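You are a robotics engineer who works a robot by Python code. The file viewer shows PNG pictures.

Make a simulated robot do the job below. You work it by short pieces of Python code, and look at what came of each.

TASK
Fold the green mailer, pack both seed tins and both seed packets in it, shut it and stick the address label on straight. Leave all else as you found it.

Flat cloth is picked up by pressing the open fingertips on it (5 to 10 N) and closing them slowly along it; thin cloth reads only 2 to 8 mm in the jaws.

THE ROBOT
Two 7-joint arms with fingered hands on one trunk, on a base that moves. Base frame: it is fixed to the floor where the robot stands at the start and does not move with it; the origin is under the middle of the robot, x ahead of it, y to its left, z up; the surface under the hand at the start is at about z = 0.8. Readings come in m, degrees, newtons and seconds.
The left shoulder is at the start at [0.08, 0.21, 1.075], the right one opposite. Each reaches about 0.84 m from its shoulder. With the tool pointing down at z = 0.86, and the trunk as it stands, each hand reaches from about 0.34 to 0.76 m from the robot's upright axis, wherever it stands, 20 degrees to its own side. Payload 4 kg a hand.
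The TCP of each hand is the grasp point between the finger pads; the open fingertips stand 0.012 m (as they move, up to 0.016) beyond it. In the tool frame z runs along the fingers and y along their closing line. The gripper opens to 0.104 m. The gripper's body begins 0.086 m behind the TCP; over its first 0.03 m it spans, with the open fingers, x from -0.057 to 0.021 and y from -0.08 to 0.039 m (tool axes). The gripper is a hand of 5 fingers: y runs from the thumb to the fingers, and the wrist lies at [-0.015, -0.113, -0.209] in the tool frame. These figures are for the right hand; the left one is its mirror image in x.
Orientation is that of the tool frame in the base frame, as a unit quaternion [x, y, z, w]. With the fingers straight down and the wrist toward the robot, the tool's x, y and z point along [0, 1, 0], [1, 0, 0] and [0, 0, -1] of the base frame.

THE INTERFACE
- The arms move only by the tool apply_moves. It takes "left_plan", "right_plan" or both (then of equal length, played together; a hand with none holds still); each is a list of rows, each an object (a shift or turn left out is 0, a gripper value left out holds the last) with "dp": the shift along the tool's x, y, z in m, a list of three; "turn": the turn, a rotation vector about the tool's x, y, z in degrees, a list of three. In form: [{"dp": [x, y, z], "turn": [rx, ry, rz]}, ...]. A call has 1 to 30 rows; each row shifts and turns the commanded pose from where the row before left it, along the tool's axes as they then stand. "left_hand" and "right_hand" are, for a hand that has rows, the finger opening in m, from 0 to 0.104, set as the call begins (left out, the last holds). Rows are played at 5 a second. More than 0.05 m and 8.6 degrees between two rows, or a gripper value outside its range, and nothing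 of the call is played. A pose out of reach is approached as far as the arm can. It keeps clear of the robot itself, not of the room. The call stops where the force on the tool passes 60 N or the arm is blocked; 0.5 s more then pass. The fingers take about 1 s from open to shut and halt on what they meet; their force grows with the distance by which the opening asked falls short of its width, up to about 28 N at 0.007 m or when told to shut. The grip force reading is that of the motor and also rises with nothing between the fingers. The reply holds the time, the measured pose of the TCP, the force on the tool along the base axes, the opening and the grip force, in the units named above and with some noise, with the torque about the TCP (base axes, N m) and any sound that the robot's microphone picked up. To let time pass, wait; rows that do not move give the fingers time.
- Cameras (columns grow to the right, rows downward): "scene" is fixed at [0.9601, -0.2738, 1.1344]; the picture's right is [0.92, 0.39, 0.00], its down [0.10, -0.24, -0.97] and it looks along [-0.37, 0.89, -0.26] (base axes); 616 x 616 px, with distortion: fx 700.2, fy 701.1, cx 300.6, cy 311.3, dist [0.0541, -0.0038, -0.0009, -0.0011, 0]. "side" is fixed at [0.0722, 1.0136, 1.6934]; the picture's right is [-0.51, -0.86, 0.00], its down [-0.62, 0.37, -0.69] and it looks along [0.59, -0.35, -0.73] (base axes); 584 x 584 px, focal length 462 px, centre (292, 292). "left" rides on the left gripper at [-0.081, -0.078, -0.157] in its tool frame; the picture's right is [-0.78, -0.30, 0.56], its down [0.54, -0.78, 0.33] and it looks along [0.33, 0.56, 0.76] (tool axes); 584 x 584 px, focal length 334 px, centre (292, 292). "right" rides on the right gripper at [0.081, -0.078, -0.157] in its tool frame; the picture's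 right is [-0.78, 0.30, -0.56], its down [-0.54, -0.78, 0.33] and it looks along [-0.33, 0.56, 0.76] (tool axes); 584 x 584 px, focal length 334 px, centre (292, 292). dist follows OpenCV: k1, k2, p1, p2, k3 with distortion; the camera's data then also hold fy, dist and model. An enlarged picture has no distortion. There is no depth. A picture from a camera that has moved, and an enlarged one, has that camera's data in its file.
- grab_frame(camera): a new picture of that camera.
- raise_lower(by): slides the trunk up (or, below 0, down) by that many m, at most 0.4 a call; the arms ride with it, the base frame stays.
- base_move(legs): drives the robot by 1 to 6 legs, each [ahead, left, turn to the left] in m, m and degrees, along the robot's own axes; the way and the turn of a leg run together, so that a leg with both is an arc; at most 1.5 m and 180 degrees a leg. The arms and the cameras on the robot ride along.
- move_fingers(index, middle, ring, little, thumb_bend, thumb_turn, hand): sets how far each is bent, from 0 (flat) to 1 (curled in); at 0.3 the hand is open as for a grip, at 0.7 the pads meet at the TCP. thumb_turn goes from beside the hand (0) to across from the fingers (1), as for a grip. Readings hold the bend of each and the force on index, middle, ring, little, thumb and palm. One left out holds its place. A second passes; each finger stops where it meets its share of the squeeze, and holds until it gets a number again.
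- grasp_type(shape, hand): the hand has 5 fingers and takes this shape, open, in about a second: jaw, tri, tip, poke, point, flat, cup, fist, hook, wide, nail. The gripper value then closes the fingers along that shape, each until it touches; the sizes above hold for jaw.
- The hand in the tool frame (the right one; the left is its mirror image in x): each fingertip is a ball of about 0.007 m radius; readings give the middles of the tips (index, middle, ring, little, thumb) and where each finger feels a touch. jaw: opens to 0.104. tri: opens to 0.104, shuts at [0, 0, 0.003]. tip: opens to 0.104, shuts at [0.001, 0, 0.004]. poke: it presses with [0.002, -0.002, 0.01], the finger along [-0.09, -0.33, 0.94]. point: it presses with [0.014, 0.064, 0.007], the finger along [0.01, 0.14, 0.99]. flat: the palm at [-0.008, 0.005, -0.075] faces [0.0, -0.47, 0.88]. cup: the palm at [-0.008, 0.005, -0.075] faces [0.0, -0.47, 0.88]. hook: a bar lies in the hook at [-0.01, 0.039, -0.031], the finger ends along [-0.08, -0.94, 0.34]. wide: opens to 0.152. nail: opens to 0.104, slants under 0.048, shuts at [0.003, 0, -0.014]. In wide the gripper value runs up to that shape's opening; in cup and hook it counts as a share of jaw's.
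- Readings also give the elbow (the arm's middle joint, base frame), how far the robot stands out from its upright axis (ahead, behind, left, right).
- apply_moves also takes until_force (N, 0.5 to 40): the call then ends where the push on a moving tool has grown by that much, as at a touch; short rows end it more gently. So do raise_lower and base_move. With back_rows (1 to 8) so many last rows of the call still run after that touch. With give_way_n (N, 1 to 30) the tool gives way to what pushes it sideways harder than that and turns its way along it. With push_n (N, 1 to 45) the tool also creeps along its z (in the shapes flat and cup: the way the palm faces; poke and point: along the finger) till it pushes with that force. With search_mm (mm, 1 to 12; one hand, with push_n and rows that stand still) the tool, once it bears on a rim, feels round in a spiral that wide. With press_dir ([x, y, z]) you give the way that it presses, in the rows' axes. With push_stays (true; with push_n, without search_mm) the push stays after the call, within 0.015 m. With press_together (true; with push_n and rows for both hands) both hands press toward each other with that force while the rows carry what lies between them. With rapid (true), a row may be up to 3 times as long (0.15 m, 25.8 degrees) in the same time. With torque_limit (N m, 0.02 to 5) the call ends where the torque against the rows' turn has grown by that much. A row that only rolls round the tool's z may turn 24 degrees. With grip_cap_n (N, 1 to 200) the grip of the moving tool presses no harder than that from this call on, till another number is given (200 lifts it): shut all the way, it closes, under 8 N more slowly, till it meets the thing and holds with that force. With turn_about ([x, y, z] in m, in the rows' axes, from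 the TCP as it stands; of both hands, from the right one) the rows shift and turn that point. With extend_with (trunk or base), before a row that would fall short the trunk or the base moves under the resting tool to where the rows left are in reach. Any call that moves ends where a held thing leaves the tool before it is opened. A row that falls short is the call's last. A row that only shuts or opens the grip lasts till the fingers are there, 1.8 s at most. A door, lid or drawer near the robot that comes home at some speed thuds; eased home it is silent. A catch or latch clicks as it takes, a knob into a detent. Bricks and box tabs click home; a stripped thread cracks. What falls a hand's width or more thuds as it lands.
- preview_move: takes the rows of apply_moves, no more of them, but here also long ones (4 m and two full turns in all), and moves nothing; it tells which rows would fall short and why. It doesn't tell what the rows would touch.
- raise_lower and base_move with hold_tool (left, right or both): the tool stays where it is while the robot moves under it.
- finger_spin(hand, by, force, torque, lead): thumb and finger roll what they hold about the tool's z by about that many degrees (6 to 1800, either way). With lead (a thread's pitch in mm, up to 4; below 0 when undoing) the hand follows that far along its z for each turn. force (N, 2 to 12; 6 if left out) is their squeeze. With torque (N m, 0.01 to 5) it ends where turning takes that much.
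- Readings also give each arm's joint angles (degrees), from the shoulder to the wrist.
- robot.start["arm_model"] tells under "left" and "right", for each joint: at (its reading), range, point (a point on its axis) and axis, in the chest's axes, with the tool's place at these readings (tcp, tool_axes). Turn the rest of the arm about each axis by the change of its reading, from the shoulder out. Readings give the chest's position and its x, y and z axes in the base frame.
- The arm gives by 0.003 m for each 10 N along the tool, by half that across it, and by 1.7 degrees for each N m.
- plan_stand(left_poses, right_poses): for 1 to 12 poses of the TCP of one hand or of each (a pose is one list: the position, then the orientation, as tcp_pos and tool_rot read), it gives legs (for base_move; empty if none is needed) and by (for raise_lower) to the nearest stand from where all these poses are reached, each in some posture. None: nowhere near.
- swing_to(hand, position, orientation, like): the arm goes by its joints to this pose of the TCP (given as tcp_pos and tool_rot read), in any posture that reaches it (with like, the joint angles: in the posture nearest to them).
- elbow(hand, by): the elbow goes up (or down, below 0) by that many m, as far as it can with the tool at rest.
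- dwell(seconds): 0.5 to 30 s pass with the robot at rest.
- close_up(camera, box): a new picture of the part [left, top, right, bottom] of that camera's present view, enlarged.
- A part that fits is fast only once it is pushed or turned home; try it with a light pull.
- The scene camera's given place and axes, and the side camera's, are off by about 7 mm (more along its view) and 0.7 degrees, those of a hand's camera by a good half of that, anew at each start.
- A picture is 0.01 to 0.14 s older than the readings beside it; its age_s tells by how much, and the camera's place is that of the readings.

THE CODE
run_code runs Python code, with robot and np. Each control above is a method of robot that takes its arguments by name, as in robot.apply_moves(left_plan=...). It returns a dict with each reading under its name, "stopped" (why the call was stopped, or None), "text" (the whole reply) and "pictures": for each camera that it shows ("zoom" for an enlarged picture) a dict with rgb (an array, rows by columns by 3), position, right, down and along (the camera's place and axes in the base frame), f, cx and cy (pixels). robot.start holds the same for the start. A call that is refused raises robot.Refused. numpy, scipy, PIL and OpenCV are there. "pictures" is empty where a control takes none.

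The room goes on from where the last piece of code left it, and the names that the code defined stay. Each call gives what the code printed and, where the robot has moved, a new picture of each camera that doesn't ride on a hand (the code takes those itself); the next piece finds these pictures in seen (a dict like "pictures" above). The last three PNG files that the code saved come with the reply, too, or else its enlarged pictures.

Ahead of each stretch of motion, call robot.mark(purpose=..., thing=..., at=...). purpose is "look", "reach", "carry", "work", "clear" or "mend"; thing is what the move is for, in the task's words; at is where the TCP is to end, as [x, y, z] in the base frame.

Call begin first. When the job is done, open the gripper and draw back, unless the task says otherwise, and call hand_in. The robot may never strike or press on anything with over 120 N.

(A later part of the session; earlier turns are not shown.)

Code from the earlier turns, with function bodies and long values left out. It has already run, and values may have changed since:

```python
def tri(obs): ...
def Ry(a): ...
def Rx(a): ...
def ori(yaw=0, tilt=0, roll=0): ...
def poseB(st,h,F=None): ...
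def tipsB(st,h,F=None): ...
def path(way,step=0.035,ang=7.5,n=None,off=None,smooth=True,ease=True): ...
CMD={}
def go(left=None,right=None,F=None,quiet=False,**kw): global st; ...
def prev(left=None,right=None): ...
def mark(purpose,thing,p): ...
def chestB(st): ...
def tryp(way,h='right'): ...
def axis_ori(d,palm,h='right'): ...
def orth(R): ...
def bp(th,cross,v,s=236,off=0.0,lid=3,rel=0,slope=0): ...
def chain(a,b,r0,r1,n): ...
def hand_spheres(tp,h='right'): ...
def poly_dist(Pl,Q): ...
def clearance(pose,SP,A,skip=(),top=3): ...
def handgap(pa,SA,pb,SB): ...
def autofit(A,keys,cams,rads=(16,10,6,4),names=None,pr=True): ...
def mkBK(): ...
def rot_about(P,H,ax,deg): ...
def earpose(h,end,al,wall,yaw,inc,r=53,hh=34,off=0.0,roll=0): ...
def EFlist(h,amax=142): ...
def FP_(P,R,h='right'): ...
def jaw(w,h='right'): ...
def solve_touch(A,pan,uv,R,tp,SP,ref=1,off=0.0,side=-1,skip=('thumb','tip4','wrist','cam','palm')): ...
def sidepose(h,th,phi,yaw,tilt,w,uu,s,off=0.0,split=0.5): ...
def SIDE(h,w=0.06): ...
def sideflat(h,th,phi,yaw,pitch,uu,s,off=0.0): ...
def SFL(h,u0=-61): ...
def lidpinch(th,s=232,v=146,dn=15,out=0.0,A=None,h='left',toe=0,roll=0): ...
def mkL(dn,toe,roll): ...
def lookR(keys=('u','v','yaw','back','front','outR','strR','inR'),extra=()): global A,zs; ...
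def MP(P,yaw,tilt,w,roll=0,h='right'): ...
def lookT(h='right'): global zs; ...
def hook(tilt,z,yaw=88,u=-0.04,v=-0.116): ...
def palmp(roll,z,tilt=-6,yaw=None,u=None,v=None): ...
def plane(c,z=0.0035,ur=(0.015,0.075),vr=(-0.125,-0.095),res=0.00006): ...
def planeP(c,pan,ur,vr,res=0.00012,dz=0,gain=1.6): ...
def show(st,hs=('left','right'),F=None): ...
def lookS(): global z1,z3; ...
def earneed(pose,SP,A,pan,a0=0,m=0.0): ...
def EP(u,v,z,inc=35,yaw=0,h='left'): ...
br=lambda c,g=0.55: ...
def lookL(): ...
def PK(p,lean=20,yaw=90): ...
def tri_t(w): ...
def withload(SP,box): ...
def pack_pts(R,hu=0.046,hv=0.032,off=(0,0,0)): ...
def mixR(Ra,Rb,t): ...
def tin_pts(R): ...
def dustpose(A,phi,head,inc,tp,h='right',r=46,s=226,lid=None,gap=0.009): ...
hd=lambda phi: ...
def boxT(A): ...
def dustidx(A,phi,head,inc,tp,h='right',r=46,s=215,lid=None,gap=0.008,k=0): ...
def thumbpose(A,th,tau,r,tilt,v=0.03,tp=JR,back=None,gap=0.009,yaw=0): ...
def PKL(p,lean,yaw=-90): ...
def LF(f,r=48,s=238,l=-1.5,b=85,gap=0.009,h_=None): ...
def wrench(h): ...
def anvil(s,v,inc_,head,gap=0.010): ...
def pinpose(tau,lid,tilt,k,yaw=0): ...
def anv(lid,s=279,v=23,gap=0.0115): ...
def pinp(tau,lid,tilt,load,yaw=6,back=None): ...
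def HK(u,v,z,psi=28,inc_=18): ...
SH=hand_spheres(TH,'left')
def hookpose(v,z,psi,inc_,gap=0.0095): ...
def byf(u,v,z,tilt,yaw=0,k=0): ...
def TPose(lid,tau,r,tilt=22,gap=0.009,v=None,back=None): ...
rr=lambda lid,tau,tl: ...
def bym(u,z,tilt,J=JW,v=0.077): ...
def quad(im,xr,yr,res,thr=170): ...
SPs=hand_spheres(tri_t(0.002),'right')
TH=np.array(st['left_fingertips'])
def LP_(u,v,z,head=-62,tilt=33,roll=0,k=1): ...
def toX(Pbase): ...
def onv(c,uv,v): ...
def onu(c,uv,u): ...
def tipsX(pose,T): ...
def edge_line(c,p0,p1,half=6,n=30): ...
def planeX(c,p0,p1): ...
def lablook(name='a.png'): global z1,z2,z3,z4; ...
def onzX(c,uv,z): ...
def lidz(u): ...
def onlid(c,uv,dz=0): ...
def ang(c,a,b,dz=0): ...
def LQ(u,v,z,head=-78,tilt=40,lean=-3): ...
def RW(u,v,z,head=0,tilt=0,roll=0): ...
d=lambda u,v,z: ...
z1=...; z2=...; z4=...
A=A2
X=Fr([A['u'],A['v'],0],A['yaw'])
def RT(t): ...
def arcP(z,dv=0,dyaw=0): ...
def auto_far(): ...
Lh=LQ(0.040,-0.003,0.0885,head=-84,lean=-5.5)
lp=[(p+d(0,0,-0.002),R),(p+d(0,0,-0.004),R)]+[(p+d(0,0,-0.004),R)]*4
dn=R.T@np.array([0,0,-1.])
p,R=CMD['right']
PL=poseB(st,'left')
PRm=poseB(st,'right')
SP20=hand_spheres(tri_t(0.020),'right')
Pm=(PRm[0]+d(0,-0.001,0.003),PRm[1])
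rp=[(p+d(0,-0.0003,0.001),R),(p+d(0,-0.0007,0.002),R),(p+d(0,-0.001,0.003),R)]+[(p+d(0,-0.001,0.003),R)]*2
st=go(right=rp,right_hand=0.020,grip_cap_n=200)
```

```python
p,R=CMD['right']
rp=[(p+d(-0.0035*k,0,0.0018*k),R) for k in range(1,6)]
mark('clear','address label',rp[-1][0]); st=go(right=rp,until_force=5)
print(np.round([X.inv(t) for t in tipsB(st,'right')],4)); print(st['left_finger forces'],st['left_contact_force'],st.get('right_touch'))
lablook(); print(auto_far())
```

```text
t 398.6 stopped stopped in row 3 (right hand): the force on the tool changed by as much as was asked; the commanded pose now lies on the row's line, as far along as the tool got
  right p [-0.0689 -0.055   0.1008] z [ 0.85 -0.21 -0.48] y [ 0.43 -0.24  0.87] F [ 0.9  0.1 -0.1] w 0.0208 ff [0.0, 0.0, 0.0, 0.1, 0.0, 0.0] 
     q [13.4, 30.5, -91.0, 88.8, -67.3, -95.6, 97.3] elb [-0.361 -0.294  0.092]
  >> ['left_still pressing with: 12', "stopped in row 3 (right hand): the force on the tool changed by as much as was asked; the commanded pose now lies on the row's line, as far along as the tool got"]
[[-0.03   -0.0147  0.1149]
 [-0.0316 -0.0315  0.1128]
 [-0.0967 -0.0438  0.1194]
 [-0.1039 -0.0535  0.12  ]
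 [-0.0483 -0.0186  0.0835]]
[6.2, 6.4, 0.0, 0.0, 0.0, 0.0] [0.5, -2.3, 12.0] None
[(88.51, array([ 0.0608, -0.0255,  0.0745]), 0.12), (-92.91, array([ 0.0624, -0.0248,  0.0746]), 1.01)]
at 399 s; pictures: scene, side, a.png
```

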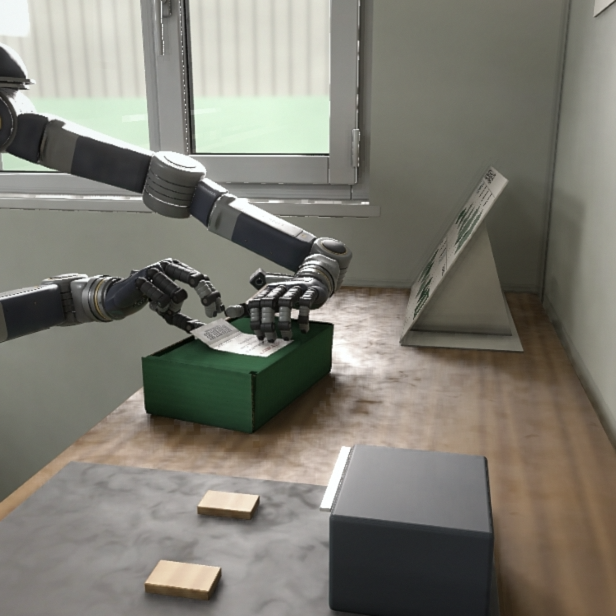

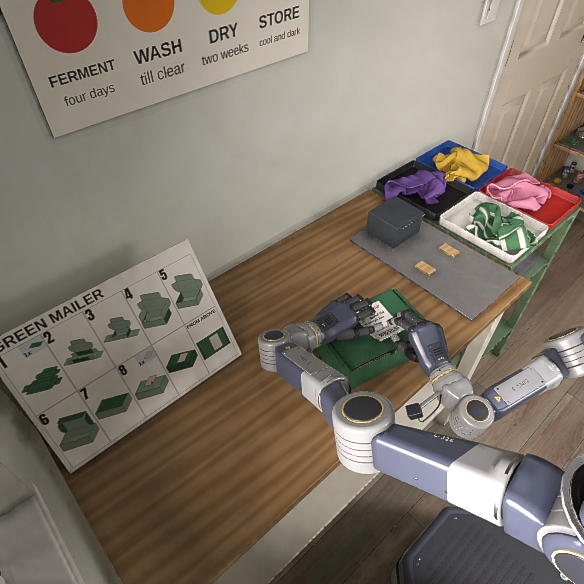

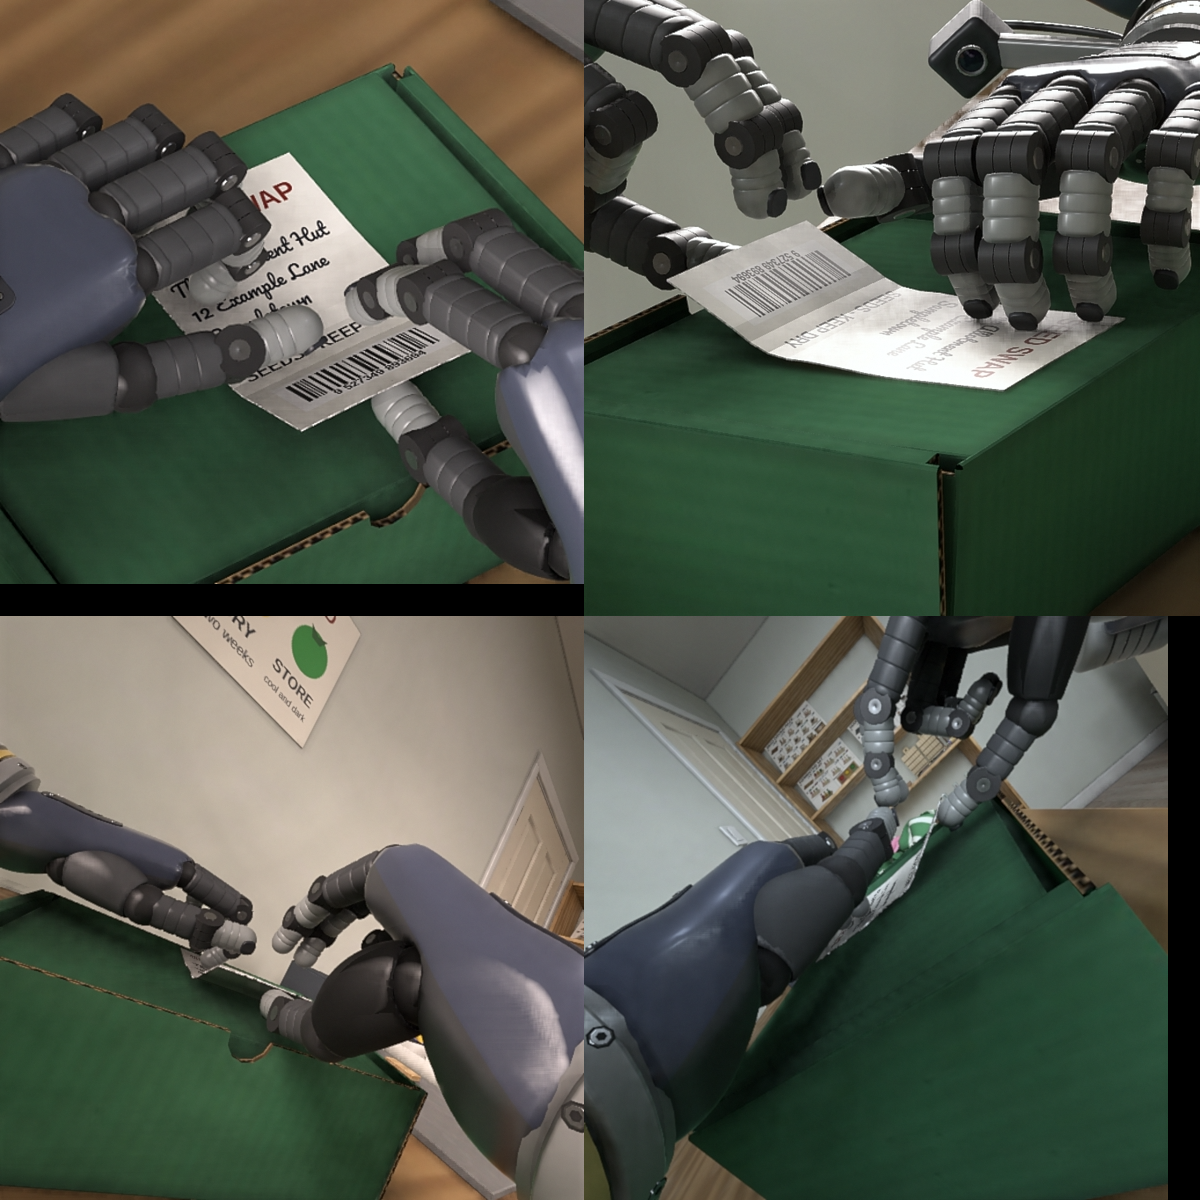

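```python
p,R=CMD['right']
rp=[(p+d(-0.006,0,0.0015),R),(p+d(-0.013,-0.001,0.006),R),(p+d(-0.021,-0.004,0.013),R)]
for P in rp: print(clearance(P,SP20,A,top=2))
mark('clear','address label',rp[-1][0]); st=go(right=rp,until_force=4)
print(np.round([X.inv(t) for t in tipsB(st,'right')],4)); print(st['left_finger forces'],st['left_contact_force'],st.get('right_touch'))
lablook(); print(auto_far())
```

```text
['thumb-front 6', 'tip4-lid 9']
['thumb-front 11', 'tip4-lid 14']
['tip4-front 17', 'tip4-lid 21']
t 400.7 stopped None
  right p [-0.0907 -0.0528  0.114 ] z [ 0.85 -0.21 -0.48] y [ 0.43 -0.24  0.87] F [0.6 0.3 0. ] w 0.0199 ff [0.0, 0.0, 0.0, 0.0, 0.0, 0.0] 
     q [13.6, 29.1, -92.3, 93.0, -69.1, -98.1, 93.8] elb [-0.367 -0.295  0.09 ]
  >> ['left_still pressing with: 12']
[[-0.0518 -0.0174  0.1281]
 [-0.0534 -0.0342  0.126 ]
 [-0.1185 -0.0465  0.1326]
 [-0.1257 -0.0562  0.1332]
 [-0.0701 -0.0213  0.0967]]
[3.2, 8.7, 0.1, 0.1, 0.1, 0.0] [-1.6, 0.9, 12.4] None
[(88.58, array([ 0.0609, -0.0219,  0.0745]), 0.12), (-92.68, array([ 0.0624, -0.0248,  0.0746]), 1.04)]
at 401 s; pictures: scene, side, a.png
```

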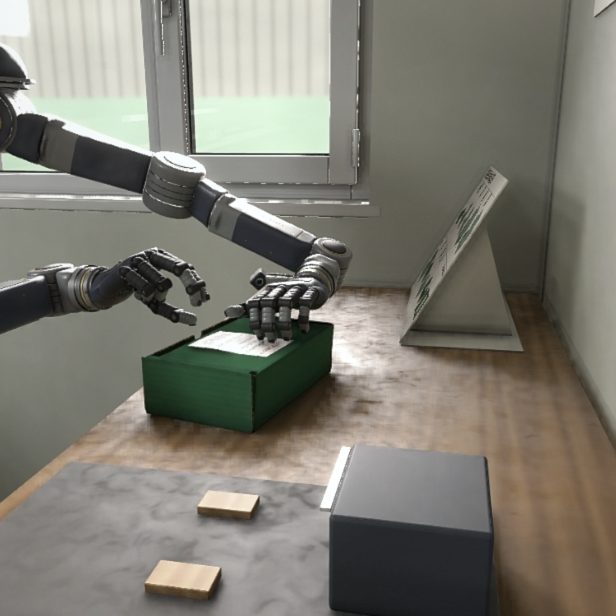

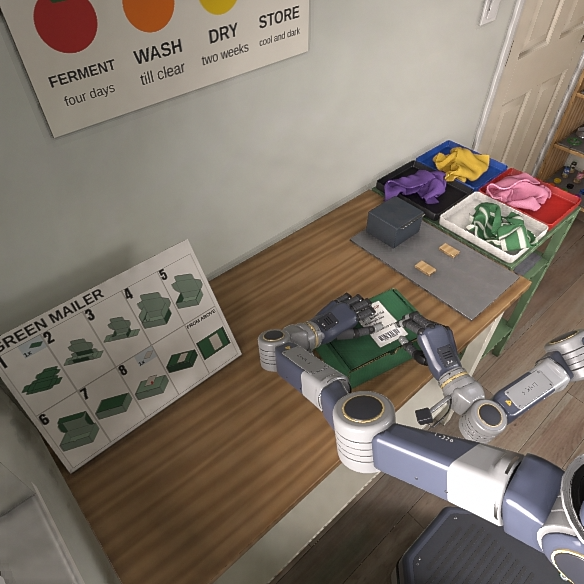

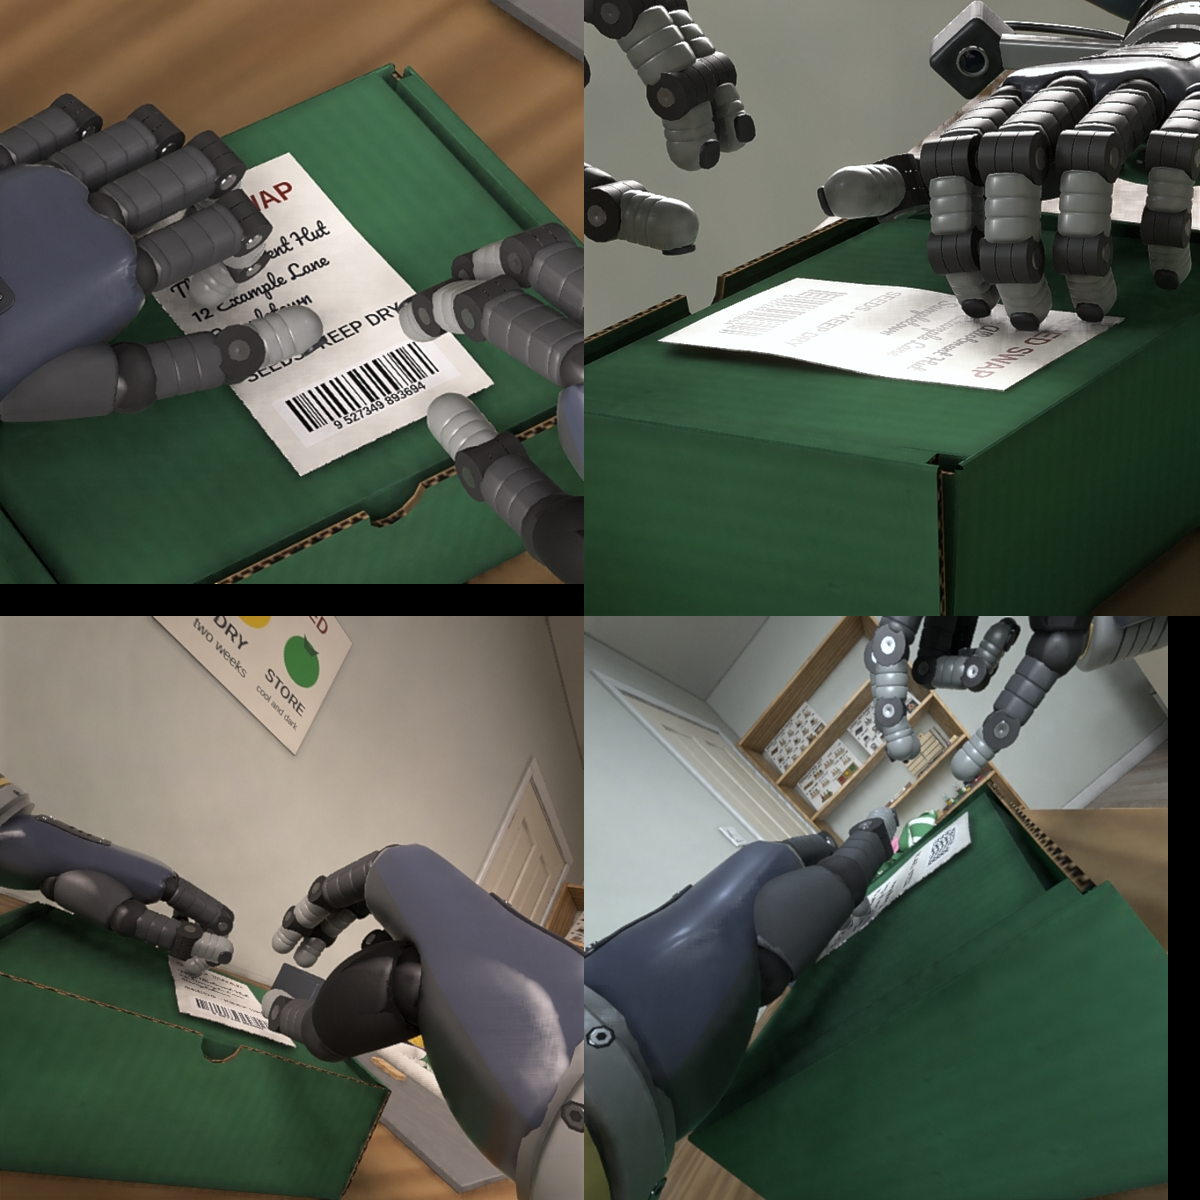

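```python
print('far side',ang(z2,(291,153),(250,170)))
print('right side',ang(z2,(291,153),(360,235)))
print('near side',ang(z2,(301,475),(425,416),0.002))
print('near scene',ang(z1,(659-584,340),(797-584,279),0.002))
print('hinge side',ang(z2,(225,138),(380,70)))
print('hinge scene',ang(z1,(965-584,462),(1195-584,308)))
for nm,o in (('NL',[(z2,(301,475)),(z4,(971-584,844-616)),(z1,(797-584,279))]),('NR',[(z2,(494,384)),(z1,(659-584,340))]),('FR',[(z2,(291,153)),(z1,(1005-584,390))])):
    P,r=tri(o); print(nm,np.round(toX(P),4),np.round(r,4))
PL=poseB(st,'left'); CMD['right']=poseB(st,'right')
T0=np.array([[0.0081, 0.0065, 0.0041], [-0.0088, 0.007, 0.0036], [-0.0245, -0.004, -0.0643], [-0.0367, -0.0065, -0.0709], [-0.0002, -0.0075, 0.0022]]); SP0=hand_spheres(T0,'right')
def RW(u,v,z,head=0,tilt=-5,roll=0):
    R=X.R@ori(head,tilt,roll); return (X([u,v,z])-R@((T0[0]+T0[1])/2),R)
for head in (-10,0,10):
  for (u,v) in ((0.054,-0.040),(0.04,-0.040),(0.02,-0.04),(0,-0.04),(-0.02,-0.038),(-0.046,-0.036)):
    P=RW(u,v,lidz(u)+0.007,head); print(head,u,v,handgap(PL,SH,P,SP0),clearance(P,SP0,A,skip=('tip0','tip1'),top=3))
```

```text
far side (-90.86, array([ 0.0613, -0.0529,  0.0745]), 0.08)
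right side (179.32, array([ 0.0439, -0.0584,  0.074 ]), 0.11)
near side (-90.26, array([-0.0516, -0.0094,  0.0727]), 0.24)
near scene (87.63, array([-0.0555, -0.0153,  0.0726]), 0.39)
hinge side (-90.02, array([ 0.0781, -0.0765,  0.0751]), 0.21)
hinge scene (90.07, array([ 0.0789, -0.0471,  0.0751]), 0.28)
NL [-0.0507  0.0186  0.0724] [0.0004 0.0013 0.0011]
NR [-0.0529 -0.0563  0.0743] [0.0001 0.0001]
FR [ 0.0608 -0.0586  0.0749] [0.0004 0.0004]
-10 0.054 -0.04 prox0/thumb 15 ['tip4-lid 4', 'dist0-back 17', 'prox2-dustR 50']
-10 0.04 -0.04 tip1/tip0 13 ['tip4-lid 4', 'dist1-back 26', 'prox2-dustR 50']
-10 0.02 -0.04 dist1/dist0 14 ['tip4-lid 4', 'prox1-back 39', 'prox2-dustR 50']
-10 0 -0.04 prox1/prox0 16 ['tip4-lid 4', 'thumb-tuck 43', 'thumb-front 49']
-10 -0.02 -0.038 prox0/prox0 15 ['tip4-lid 4', 'tip4-tuck 24', 'thumb-front 30']
-10 -0.046 -0.036 tip4/dist0 20 ['tip4-lid 4', 'tip4-tuck 6', 'tip4-front 7']
0 0.054 -0.04 tip1/tip0 16 ['tip4-lid 4', 'dist1-back 16', 'prox2-dustR 51']
0 0.04 -0.04 tip1/tip0 13 ['tip4-lid 4', 'dist1-back 25', 'prox2-dustR 51']
0 0.02 -0.04 dist1/dist0 12 ['tip4-lid 4', 'dist1-back 37', 'prox2-dustR 51']
0 0 -0.04 prox1/prox0 12 ['tip4-lid 4', 'thumb-tuck 42', 'thumb-front 48']
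0 -0.02 -0.038 prox0/prox0 11 ['tip4-lid 4', 'tip4-tuck 24', 'thumb-front 30']
0 -0.046 -0.036 tip4/prox0 16 ['tip4-lid 4', 'tip4-tuck 6', 'tip4-front 7']
10 0.054 -0.04 tip1/tip0 16 ['tip4-lid 4', 'dist1-back 15', 'prox2-dustR 52']
10 0.04 -0.04 dist1/dist0 12 ['tip4-lid 4', 'dist1-back 24', 'prox2-dustR 52']
10 0.02 -0.04 dist1/prox0 8 ['tip4-lid 4', 'dist1-back 36', 'prox2-dustR 52']
10 0 -0.04 prox0/prox0 8 ['tip4-lid 4', 'thumb-tuck 43', 'thumb-front 49']
10 -0.02 -0.038 prox0/prox0 8 ['tip4-lid 4', 'tip4-tuck 24', 'thumb-front 30']
10 -0.046 -0.036 tip4/prox0 12 ['tip4-lid 4', 'tip4-tuck 6', 'tip4-front 7']
at 401 s; pictures: none, as the robot has not moved
```

```python
Ra=CMD['right'][1]
for head,tilt in ((0,-4),(10,-4),(0,2),(-8,-4)):
    S0=RW(0.054,-0.039,lidz(0.054)+0.0095,head,tilt); Rb=S0[1]
    way=[CMD['right'],(X([-0.040,-0.038,0.118]),mixR(Ra,Rb,0.3)),(X([0.010,-0.046,0.112]),mixR(Ra,Rb,0.68)),(X([0.040,-0.042,0.098]),mixR(Ra,Rb,0.93)),S0]
    rp=path(way,step=0.03,ang=7.8)
    wp=[RW(u,-0.039+0.003*(0.054-u)/0.1,lidz(u)+0.0075,head,tilt) for u in np.linspace(0.054,-0.046,11)]
    print(head,tilt,len(rp),tryp(rp+wp))
    print([handgap(PL,SH,P,SP0) for P in rp]); print([clearance(P,SP0,A,top=1)[0] for P in rp])
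```

```text
0 -4 10 every row is in reach
['tip4/tip0 25', 'tip4/tip0 24', 'tip4/tip0 25', 'tip4/tip0 27', 'prox0/dist0 26', 'prox0/dist0 22', 'prox1/dist0 20', 'dist1/tip0 18', 'dist1/tip0 16', 'tip1/tip0 15']
['thumb-front 29', 'thumb-front 33', 'tip4-lid 34', 'tip4-lid 34', 'tip4-lid 33', 'tip4-lid 30', 'tip4-lid 28', 'tip0-lid 22', 'tip0-lid 12', 'tip0-lid 3']
10 -4 11 every row is in reach
['tip4/tip0 26', 'tip4/tip0 24', 'tip4/tip0 24', 'tip4/tip0 25', 'prox0/dist0 29', 'prox0/dist0 23', 'prox0/dist0 20', 'prox1/dist0 17', 'dist1/dist0 16', 'dist1/tip0 15', 'tip1/tip0 15']
['thumb-front 28', 'thumb-front 32', 'tip4-lid 34', 'tip4-lid 34', 'tip4-lid 33', 'tip4-lid 32', 'tip4-lid 30', 'tip4-lid 27', 'tip0-lid 21', 'tip0-lid 11', 'tip0-lid 3']
0 2 10 every row is in reach
['tip4/tip0 26', 'tip4/tip0 25', 'tip4/tip0 25', 'tip4/tip0 27', 'prox0/dist0 26', 'prox0/dist0 22', 'prox1/dist0 20', 'dist1/dist0 18', 'dist1/tip0 17', 'tip1/tip0 15']
['thumb-front 29', 'thumb-front 32', 'tip4-lid 34', 'tip4-lid 34', 'tip4-lid 32', 'tip4-lid 30', 'tip4-lid 27', 'tip4-lid 22', 'tip0-lid 12', 'tip0-lid 3']
-8 -4 10 every row is in reach
['tip4/tip0 25', 'tip4/tip0 25', 'tip4/tip0 25', 'tip4/tip0 28', 'prox0/dist0 26', 'prox0/dist0 23', 'prox1/dist0 22', 'dist1/tip0 19', 'dist1/tip0 18', 'prox0/thumb 15']
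['thumb-front 29', 'thumb-front 33', 'tip4-lid 34', 'tip4-lid 34', 'tip4-lid 33', 'tip4-lid 31', 'tip4-lid 28', 'tip0-lid 22', 'tip0-lid 12', 'tip0-lid 3']
at 401 s; pictures: scene, side
```

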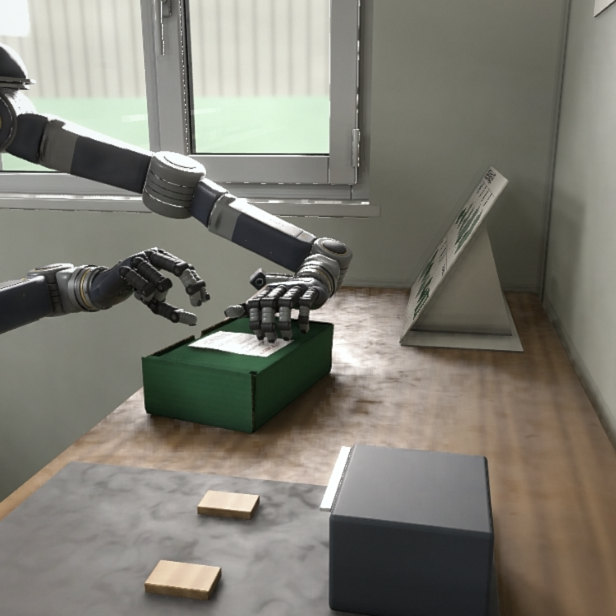

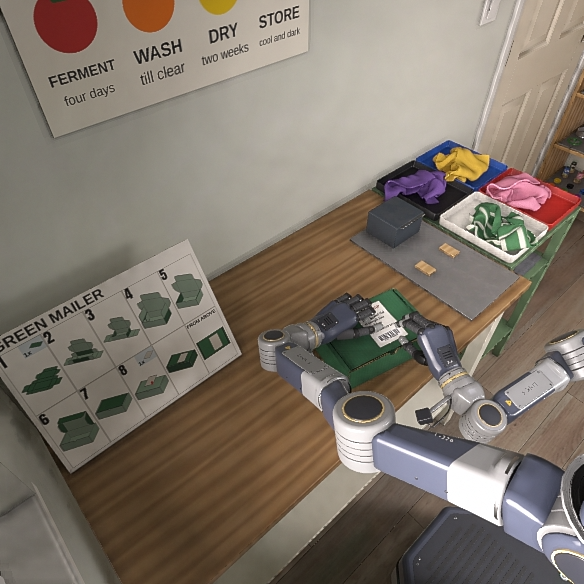

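```python
head,tilt=0,-2
S0=RW(0.054,-0.039,lidz(0.054)+0.0115,head,tilt); Rb=S0[1]
way=[CMD['right'],(X([-0.040,-0.038,0.118]),mixR(Ra,Rb,0.3)),(X([0.010,-0.046,0.112]),mixR(Ra,Rb,0.68)),(X([0.040,-0.042,0.099]),mixR(Ra,Rb,0.93)),S0]
rp=path(way,step=0.03,ang=7.8)
mark('reach','address label',rp[-1][0]); st=go(right=rp,right_hand=0.0,grip_cap_n=10)
print(np.round([X.inv(t) for t in tipsB(st,'right')],4)); print(st['left_finger forces'],st['left_contact_force'],st.get('right_touch'))
lablook()
```

```text
t 403.1 stopped None
  right p [ 0.0144 -0.0927  0.0903] z [-0.04  0.01 -1.  ] y [ 0.97 -0.23 -0.04] F [ 0.3 -1.   0.9] w 0.0 ff [0.0, 0.1, 0.0, 0.0, 0.0, 0.0] 
     q [7.3, 54.5, -47.5, 77.7, 12.4, -93.8, 51.0] elb [-0.27  -0.283  0.164]
  >> ['left_still pressing with: 12']
[[ 0.0498 -0.0299  0.0862]
 [ 0.0494 -0.0484  0.0866]
 [ 0.0456 -0.0639  0.1555]
 [ 0.0443 -0.0756  0.1603]
 [ 0.0434 -0.0391  0.0887]]
[3.4, 8.7, 0.0, 0.0, 0.1, 0.1] [-1.8, -0.2, 12.1] None
at 403 s; pictures: scene, side, a.png
```

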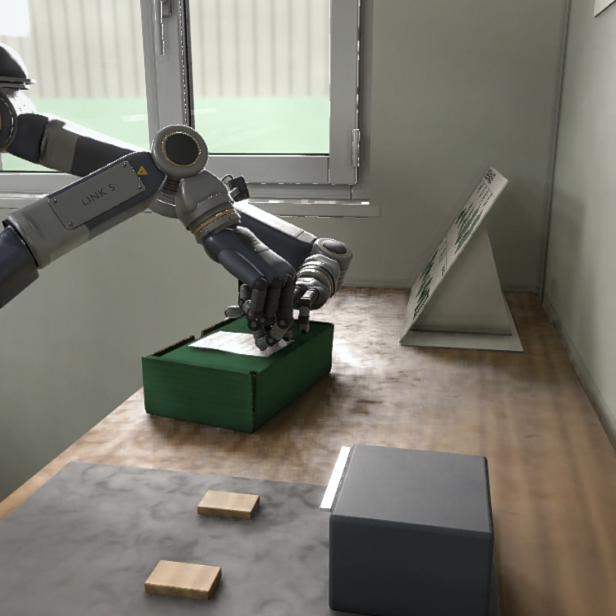

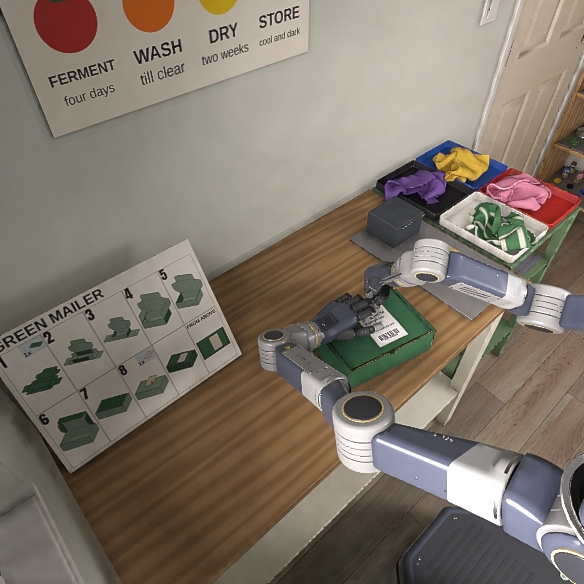

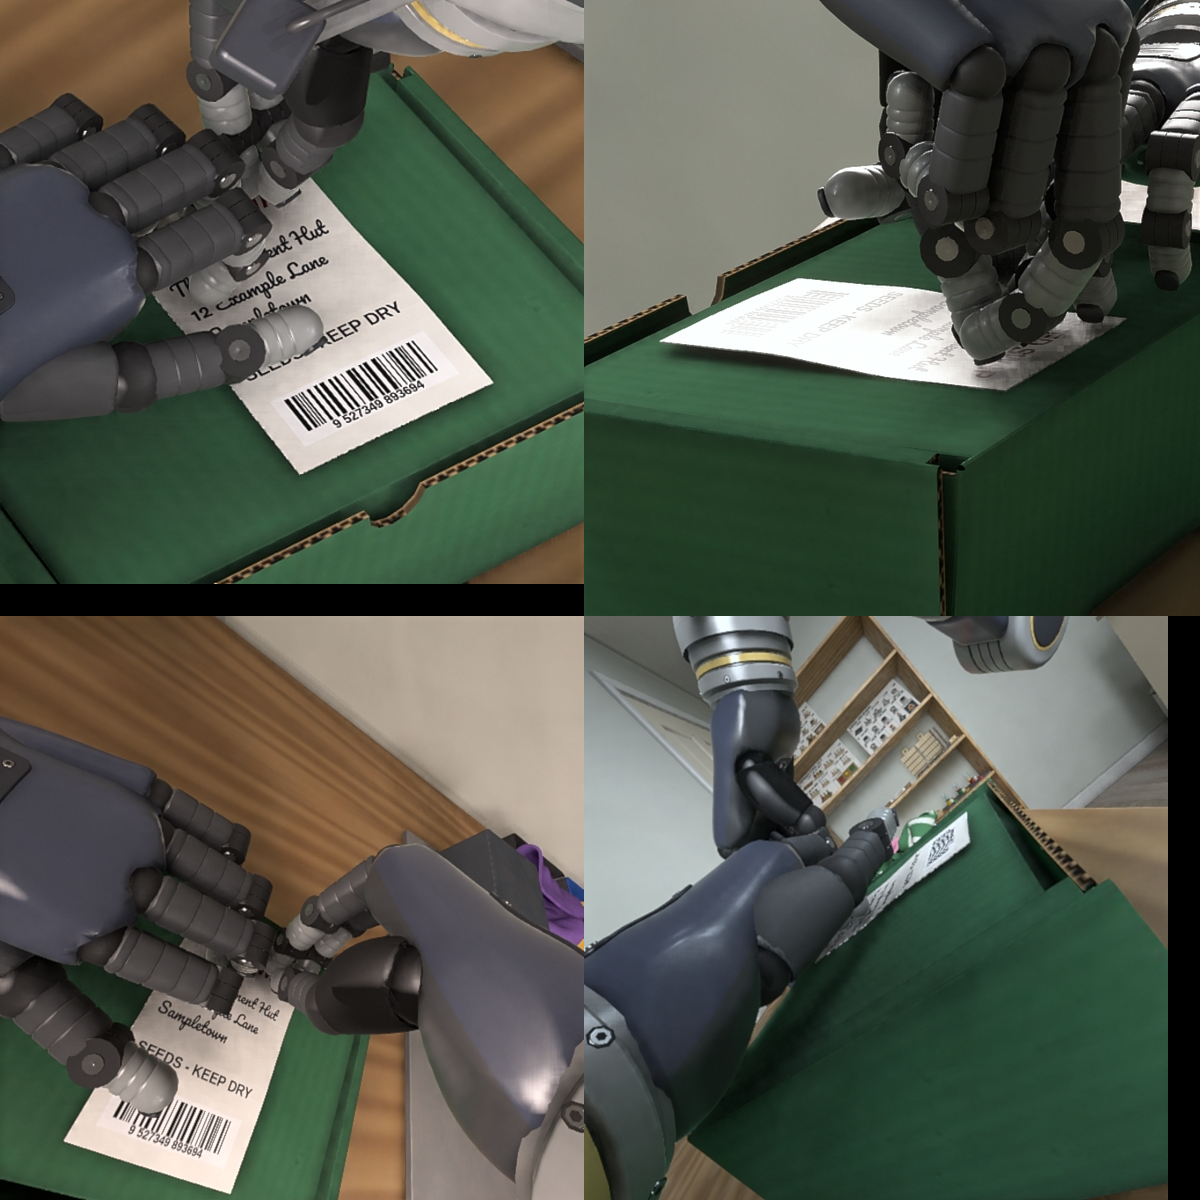

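```python
du=0.0045
def WP(u,dz=0.007): return RW(u+du,-0.039+0.006*(0.055-u)/0.1,lidz(u)+dz,head,tilt)
rp=[WP(0.053,0.009),WP(0.055)]+[WP(0.055)]*2+[WP(u) for u in np.linspace(0.055,-0.0465,19)[1:]]+[WP(-0.0465)]*2
print([handgap(PL,SH,P,SP0) for P in rp[::3]])
if prev(right=rp):
    dn=rp[0][1].T@np.array([0,0,-1.])
    mark('work','address label',rp[-1][0]); st=go(right=rp,push_n=6,press_dir=[float(x) for x in dn],push_stays=True)
    print(np.round([X.inv(t) for t in tipsB(st,'right')],4)); print(st['left_finger forces'],st['left_contact_force'],st.get('right_touch'))
    lablook()
```

```text
['tip1/tip0 17', 'tip1/tip0 18', 'tip1/tip0 11', 'dist1/dist0 9', 'prox1/prox0 7', 'prox0/prox0 6', 'prox0/prox0 12', 'tip4/prox0 14']
every row is in reach
t 408.4 stopped None
  right p [-0.0758 -0.0679  0.083 ] z [-0.03  0.01 -1.  ] y [ 0.97 -0.23 -0.04] F [ 1.2 -0.1  4.1] w 0.0 ff [0.0, 0.1, 0.0, 0.1, 0.0, 0.0] 
     q [6.6, 44.6, -51.3, 96.1, 5.5, -104.9, 57.7] elb [-0.303 -0.276  0.128]
  >> ['left_mean force: [0.51, -1.08, 11.82]', 'left_still pressing with: 12', 'right_mean force: [1.64, -0.32, 5.48]', 'right_still pressing with: 6']
[[-0.0437 -0.0255  0.079 ]
 [-0.044  -0.0431  0.0793]
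 [-0.048  -0.0607  0.1487]
 [-0.0492 -0.072   0.1542]
 [-0.0491 -0.0345  0.0817]]
[0.2, 10.9, 0.1, 0.0, 0.1, 0.0] [2.5, -0.4, 11.0] None
at 408 s; pictures: scene, side, a.png
```

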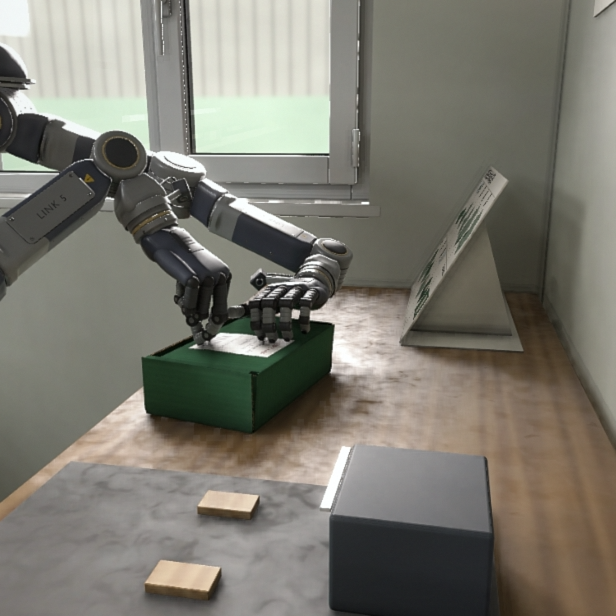

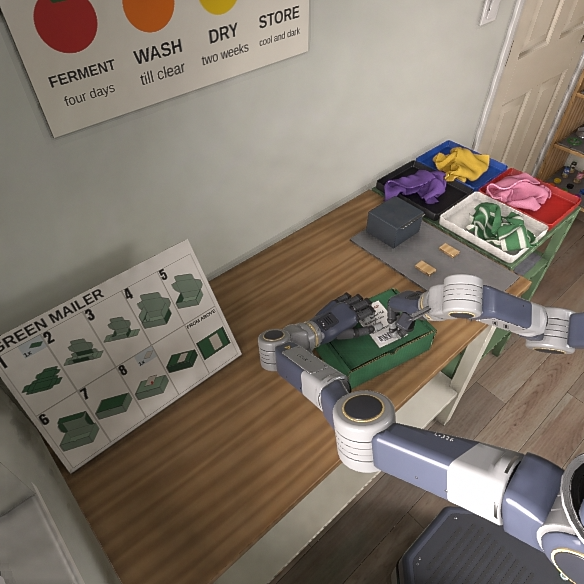

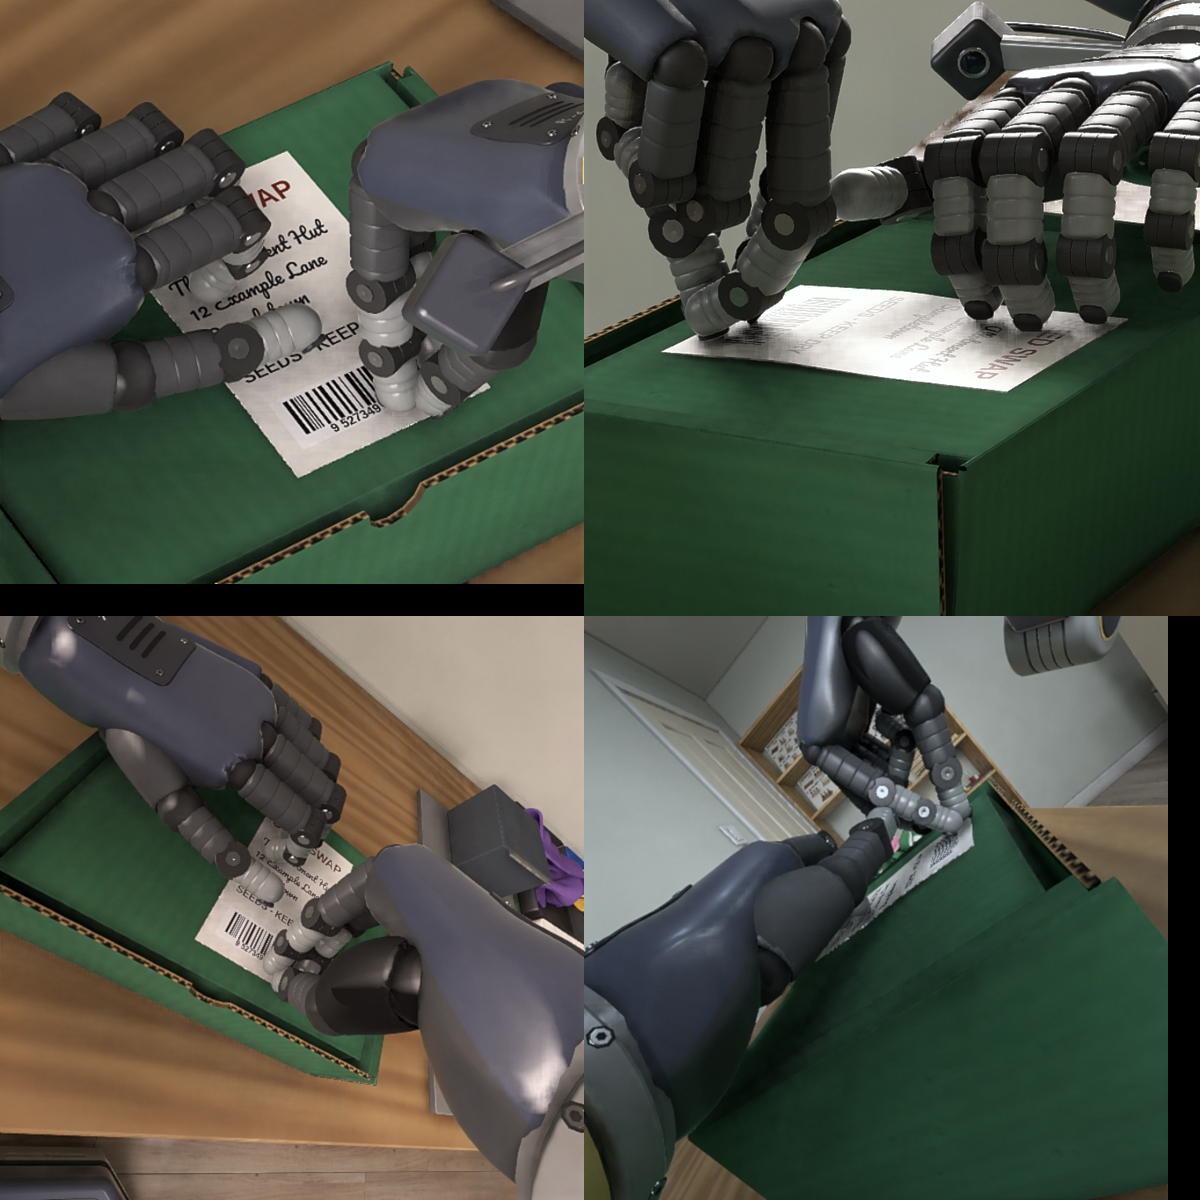

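```python
PR=poseB(st,'right'); CMD['left']=poseB(st,'left')
T1=np.array(st['right_fingertips']); SP1=hand_spheres(T1,'right')
t0=X.inv(tipsB(st,'left')[1]); print(t0, np.round(X.R.T@CMD['left'][1],3), np.round(X.R.T@LQ(0,0,0,head=-84,lean=-5.5)[1],3))
THm=np.array(st['left_fingertips'])
p0,R0_=CMD['left']; piv=p0+R0_@THm[1]
def LS(du_,dv_,dl):
    R=X.R@Ry(dl)@X.R.T@R0_; return (piv+d(du_,dv_,du_*0.034)-R@THm[1],R)
lp=[LS(0,0,2),LS(0,0.0005,4),LS(-0.001,0.001,4)]+[LS(-0.069*f,0.001+0.005*min(1,3*f),4-6.5*min(1,1.5*f)) for f in np.linspace(0,1,15)[1:]]
lp+=[lp[-1]]
for Q in lp[::2]: print(tipsX(Q,THm)[[0,1,2,4]].tolist(),handgap(Q,SH,PR,SP1),clearance(Q,SH,A,skip=('tip0','tip1','tip2','dist0','dist1','dist2'),top=2))
print(prev(left=lp))
```

```text
[ 0.0401 -0.0008  0.0821] [[ 0.99   0.011  0.14 ]
 [ 0.1   -0.752 -0.652]
 [ 0.098  0.659 -0.745]] [[ 0.99   0.018  0.14 ]
 [ 0.105 -0.762 -0.639]
 [ 0.095  0.648 -0.756]]
[[0.021, 0.004, 0.082], [0.04, -0.001, 0.082], [0.057, 0.008, 0.083], [-0.022, 0.006, 0.109]] tip4/prox0 14 ['dist3-lid 7', 'dist3-back 9']
[[0.02, 0.005, 0.083], [0.039, 0.0, 0.082], [0.056, 0.009, 0.082], [-0.022, 0.007, 0.111]] tip4/prox0 15 ['dist3-lid 6', 'dist3-back 9']
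[[0.011, 0.007, 0.082], [0.03, 0.002, 0.082], [0.047, 0.012, 0.083], [-0.032, 0.009, 0.109]] tip4/dist0 19 ['dist3-lid 7', 'thumb-strL 8']
[[0.002, 0.009, 0.081], [0.02, 0.004, 0.081], [0.037, 0.014, 0.083], [-0.042, 0.011, 0.107]] prox0/prox0 16 ['thumb-strL 7', 'dist3-lid 8']
[[-0.008, 0.01, 0.08], [0.01, 0.005, 0.081], [0.027, 0.014, 0.083], [-0.053, 0.012, 0.105]] prox0/prox0 13 ['thumb-strL 6', 'thumb-inL 7']
[[-0.018, 0.01, 0.079], [0.001, 0.005, 0.081], [0.018, 0.014, 0.083], [-0.063, 0.012, 0.104]] prox0/prox0 12 ['thumb-strL 5', 'thumb-inL 7']
[[-0.028, 0.01, 0.079], [-0.009, 0.005, 0.08], [0.008, 0.014, 0.083], [-0.073, 0.012, 0.102]] prox1/prox0 11 ['thumb-strL 5', 'thumb-inL 6']
[[-0.038, 0.01, 0.078], [-0.019, 0.005, 0.08], [-0.002, 0.014, 0.082], [-0.083, 0.012, 0.102]] dist1/prox0 11 ['thumb-strL 4', 'thumb-inL 6']
[[-0.048, 0.01, 0.078], [-0.029, 0.005, 0.08], [-0.012, 0.014, 0.082], [-0.093, 0.012, 0.101]] dist1/dist0 11 ['thumb-strL 4', 'thumb-inL 5']
every row is in reach
True
at 408 s; pictures: scene, side
```

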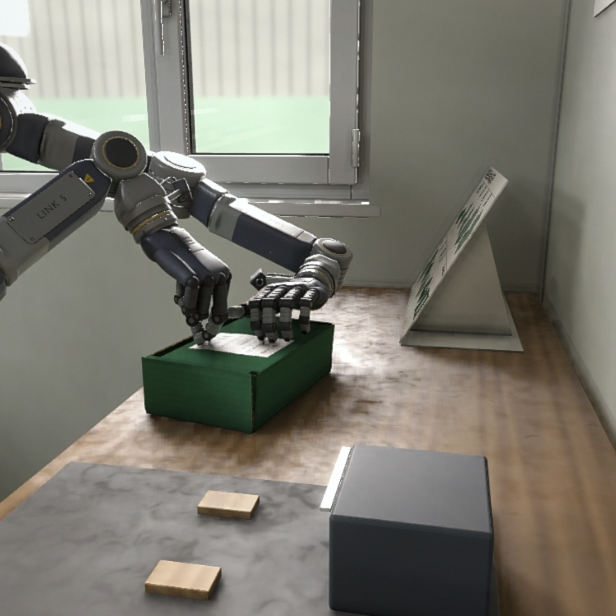

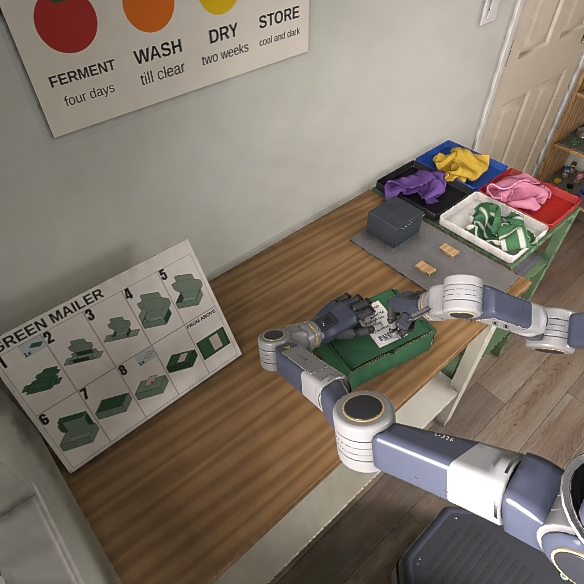

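```python
def LS(du_,dv_,dl,dt):
    R=X.R@Ry(dl)@Rx(-dt)@X.R.T@R0_; return (piv+d(du_,dv_,du_*0.034)-R@THm[1],R)
print(np.round((X.R.T@LS(0,0,0,3)[1])[:,2],3),np.round((X.R.T@LS(0,0,0,0)[1])[:,2],3))
sg=1 if (X.R.T@LS(0,0,0,3)[1])[2,2]<(X.R.T@LS(0,0,0,0)[1])[2,2] else -1
lp=[LS(0,0,2,0),LS(0,0.0005,4.5,0),LS(-0.001,0.001,4.5,0)]+[LS(-0.067*f,0.001+0.002*min(1,3*f),4.5-7*min(1,1.5*f),sg*3*min(1,2*f)) for f in np.linspace(0,1,15)[1:]]
lp+=[lp[-1]]
for Q in lp[::4]+lp[-1:]: print(tipsX(Q,THm)[[0,1,2,4]].tolist(),handgap(Q,SH,PR,SP1),clearance(Q,SH,A,skip=('tip0','tip1','tip2','dist0','dist1','dist2'),top=2))
if prev(left=lp):
    dn=R0_.T@np.array([0,0,-1.])
    mark('work','address label',lp[-1][0]); st=go(left=lp,push_n=7,press_dir=[float(x) for x in dn])
    print(np.round([X.inv(t) for t in tipsB(st,'left')],4)); print(st['right_contact_force'])
    lablook()
```

```text
[ 0.14 -0.69 -0.71] [ 0.14  -0.652 -0.745]
[[0.021, 0.004, 0.082], [0.04, -0.001, 0.082], [0.057, 0.008, 0.083], [-0.022, 0.006, 0.109]] tip4/prox0 14 ['dist3-lid 7', 'dist3-back 9']
[[0.012, 0.006, 0.082], [0.03, 0.001, 0.082], [0.048, 0.01, 0.083], [-0.031, 0.008, 0.11]] tip4/dist0 17 ['dist3-lid 7', 'thumb-strL 11']
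[[-0.007, 0.007, 0.08], [0.011, 0.002, 0.081], [0.028, 0.011, 0.083], [-0.052, 0.008, 0.106]] prox0/prox0 8 ['dist3-lid 10', 'thumb-strL 12']
[[-0.027, 0.007, 0.079], [-0.008, 0.002, 0.08], [0.009, 0.011, 0.083], [-0.072, 0.008, 0.103]] prox1/prox0 6 ['thumb-strL 11', 'dist3-lid 11']
[[-0.046, 0.007, 0.078], [-0.027, 0.002, 0.08], [-0.01, 0.011, 0.083], [-0.091, 0.008, 0.102]] dist1/dist0 7 ['thumb-strL 10', 'thumb-inL 11']
[[-0.046, 0.007, 0.078], [-0.027, 0.002, 0.08], [-0.01, 0.011, 0.083], [-0.091, 0.008, 0.102]] dist1/dist0 7 ['thumb-strL 10', 'thumb-inL 11']
every row is in reach
t 412.4 stopped None
  left p [-0.0513 -0.0139  0.0474] z [ 0.04 -0.63 -0.78] y [-0.18 -0.77  0.61] F [ 1.7 -0.4  7.6] w 0.04 ff [1.4, 6.0, 0.1, 0.0, 0.0, 0.0] 
     q [29.4, 71.4, -105.9, 51.1, -11.2, 65.7, 61.7] elb [-0.269  0.336  0.263]
  >> ['right_still pressing with: 6']
[[-0.0457  0.0074  0.0793]
 [-0.0262  0.0003  0.0803]
 [-0.0093  0.0114  0.0828]
 [ 0.006   0.03    0.0896]
 [-0.0903  0.0071  0.1025]]
[1.6, -1.1, 5.7]
at 412 s; pictures: scene, side, a.png
```

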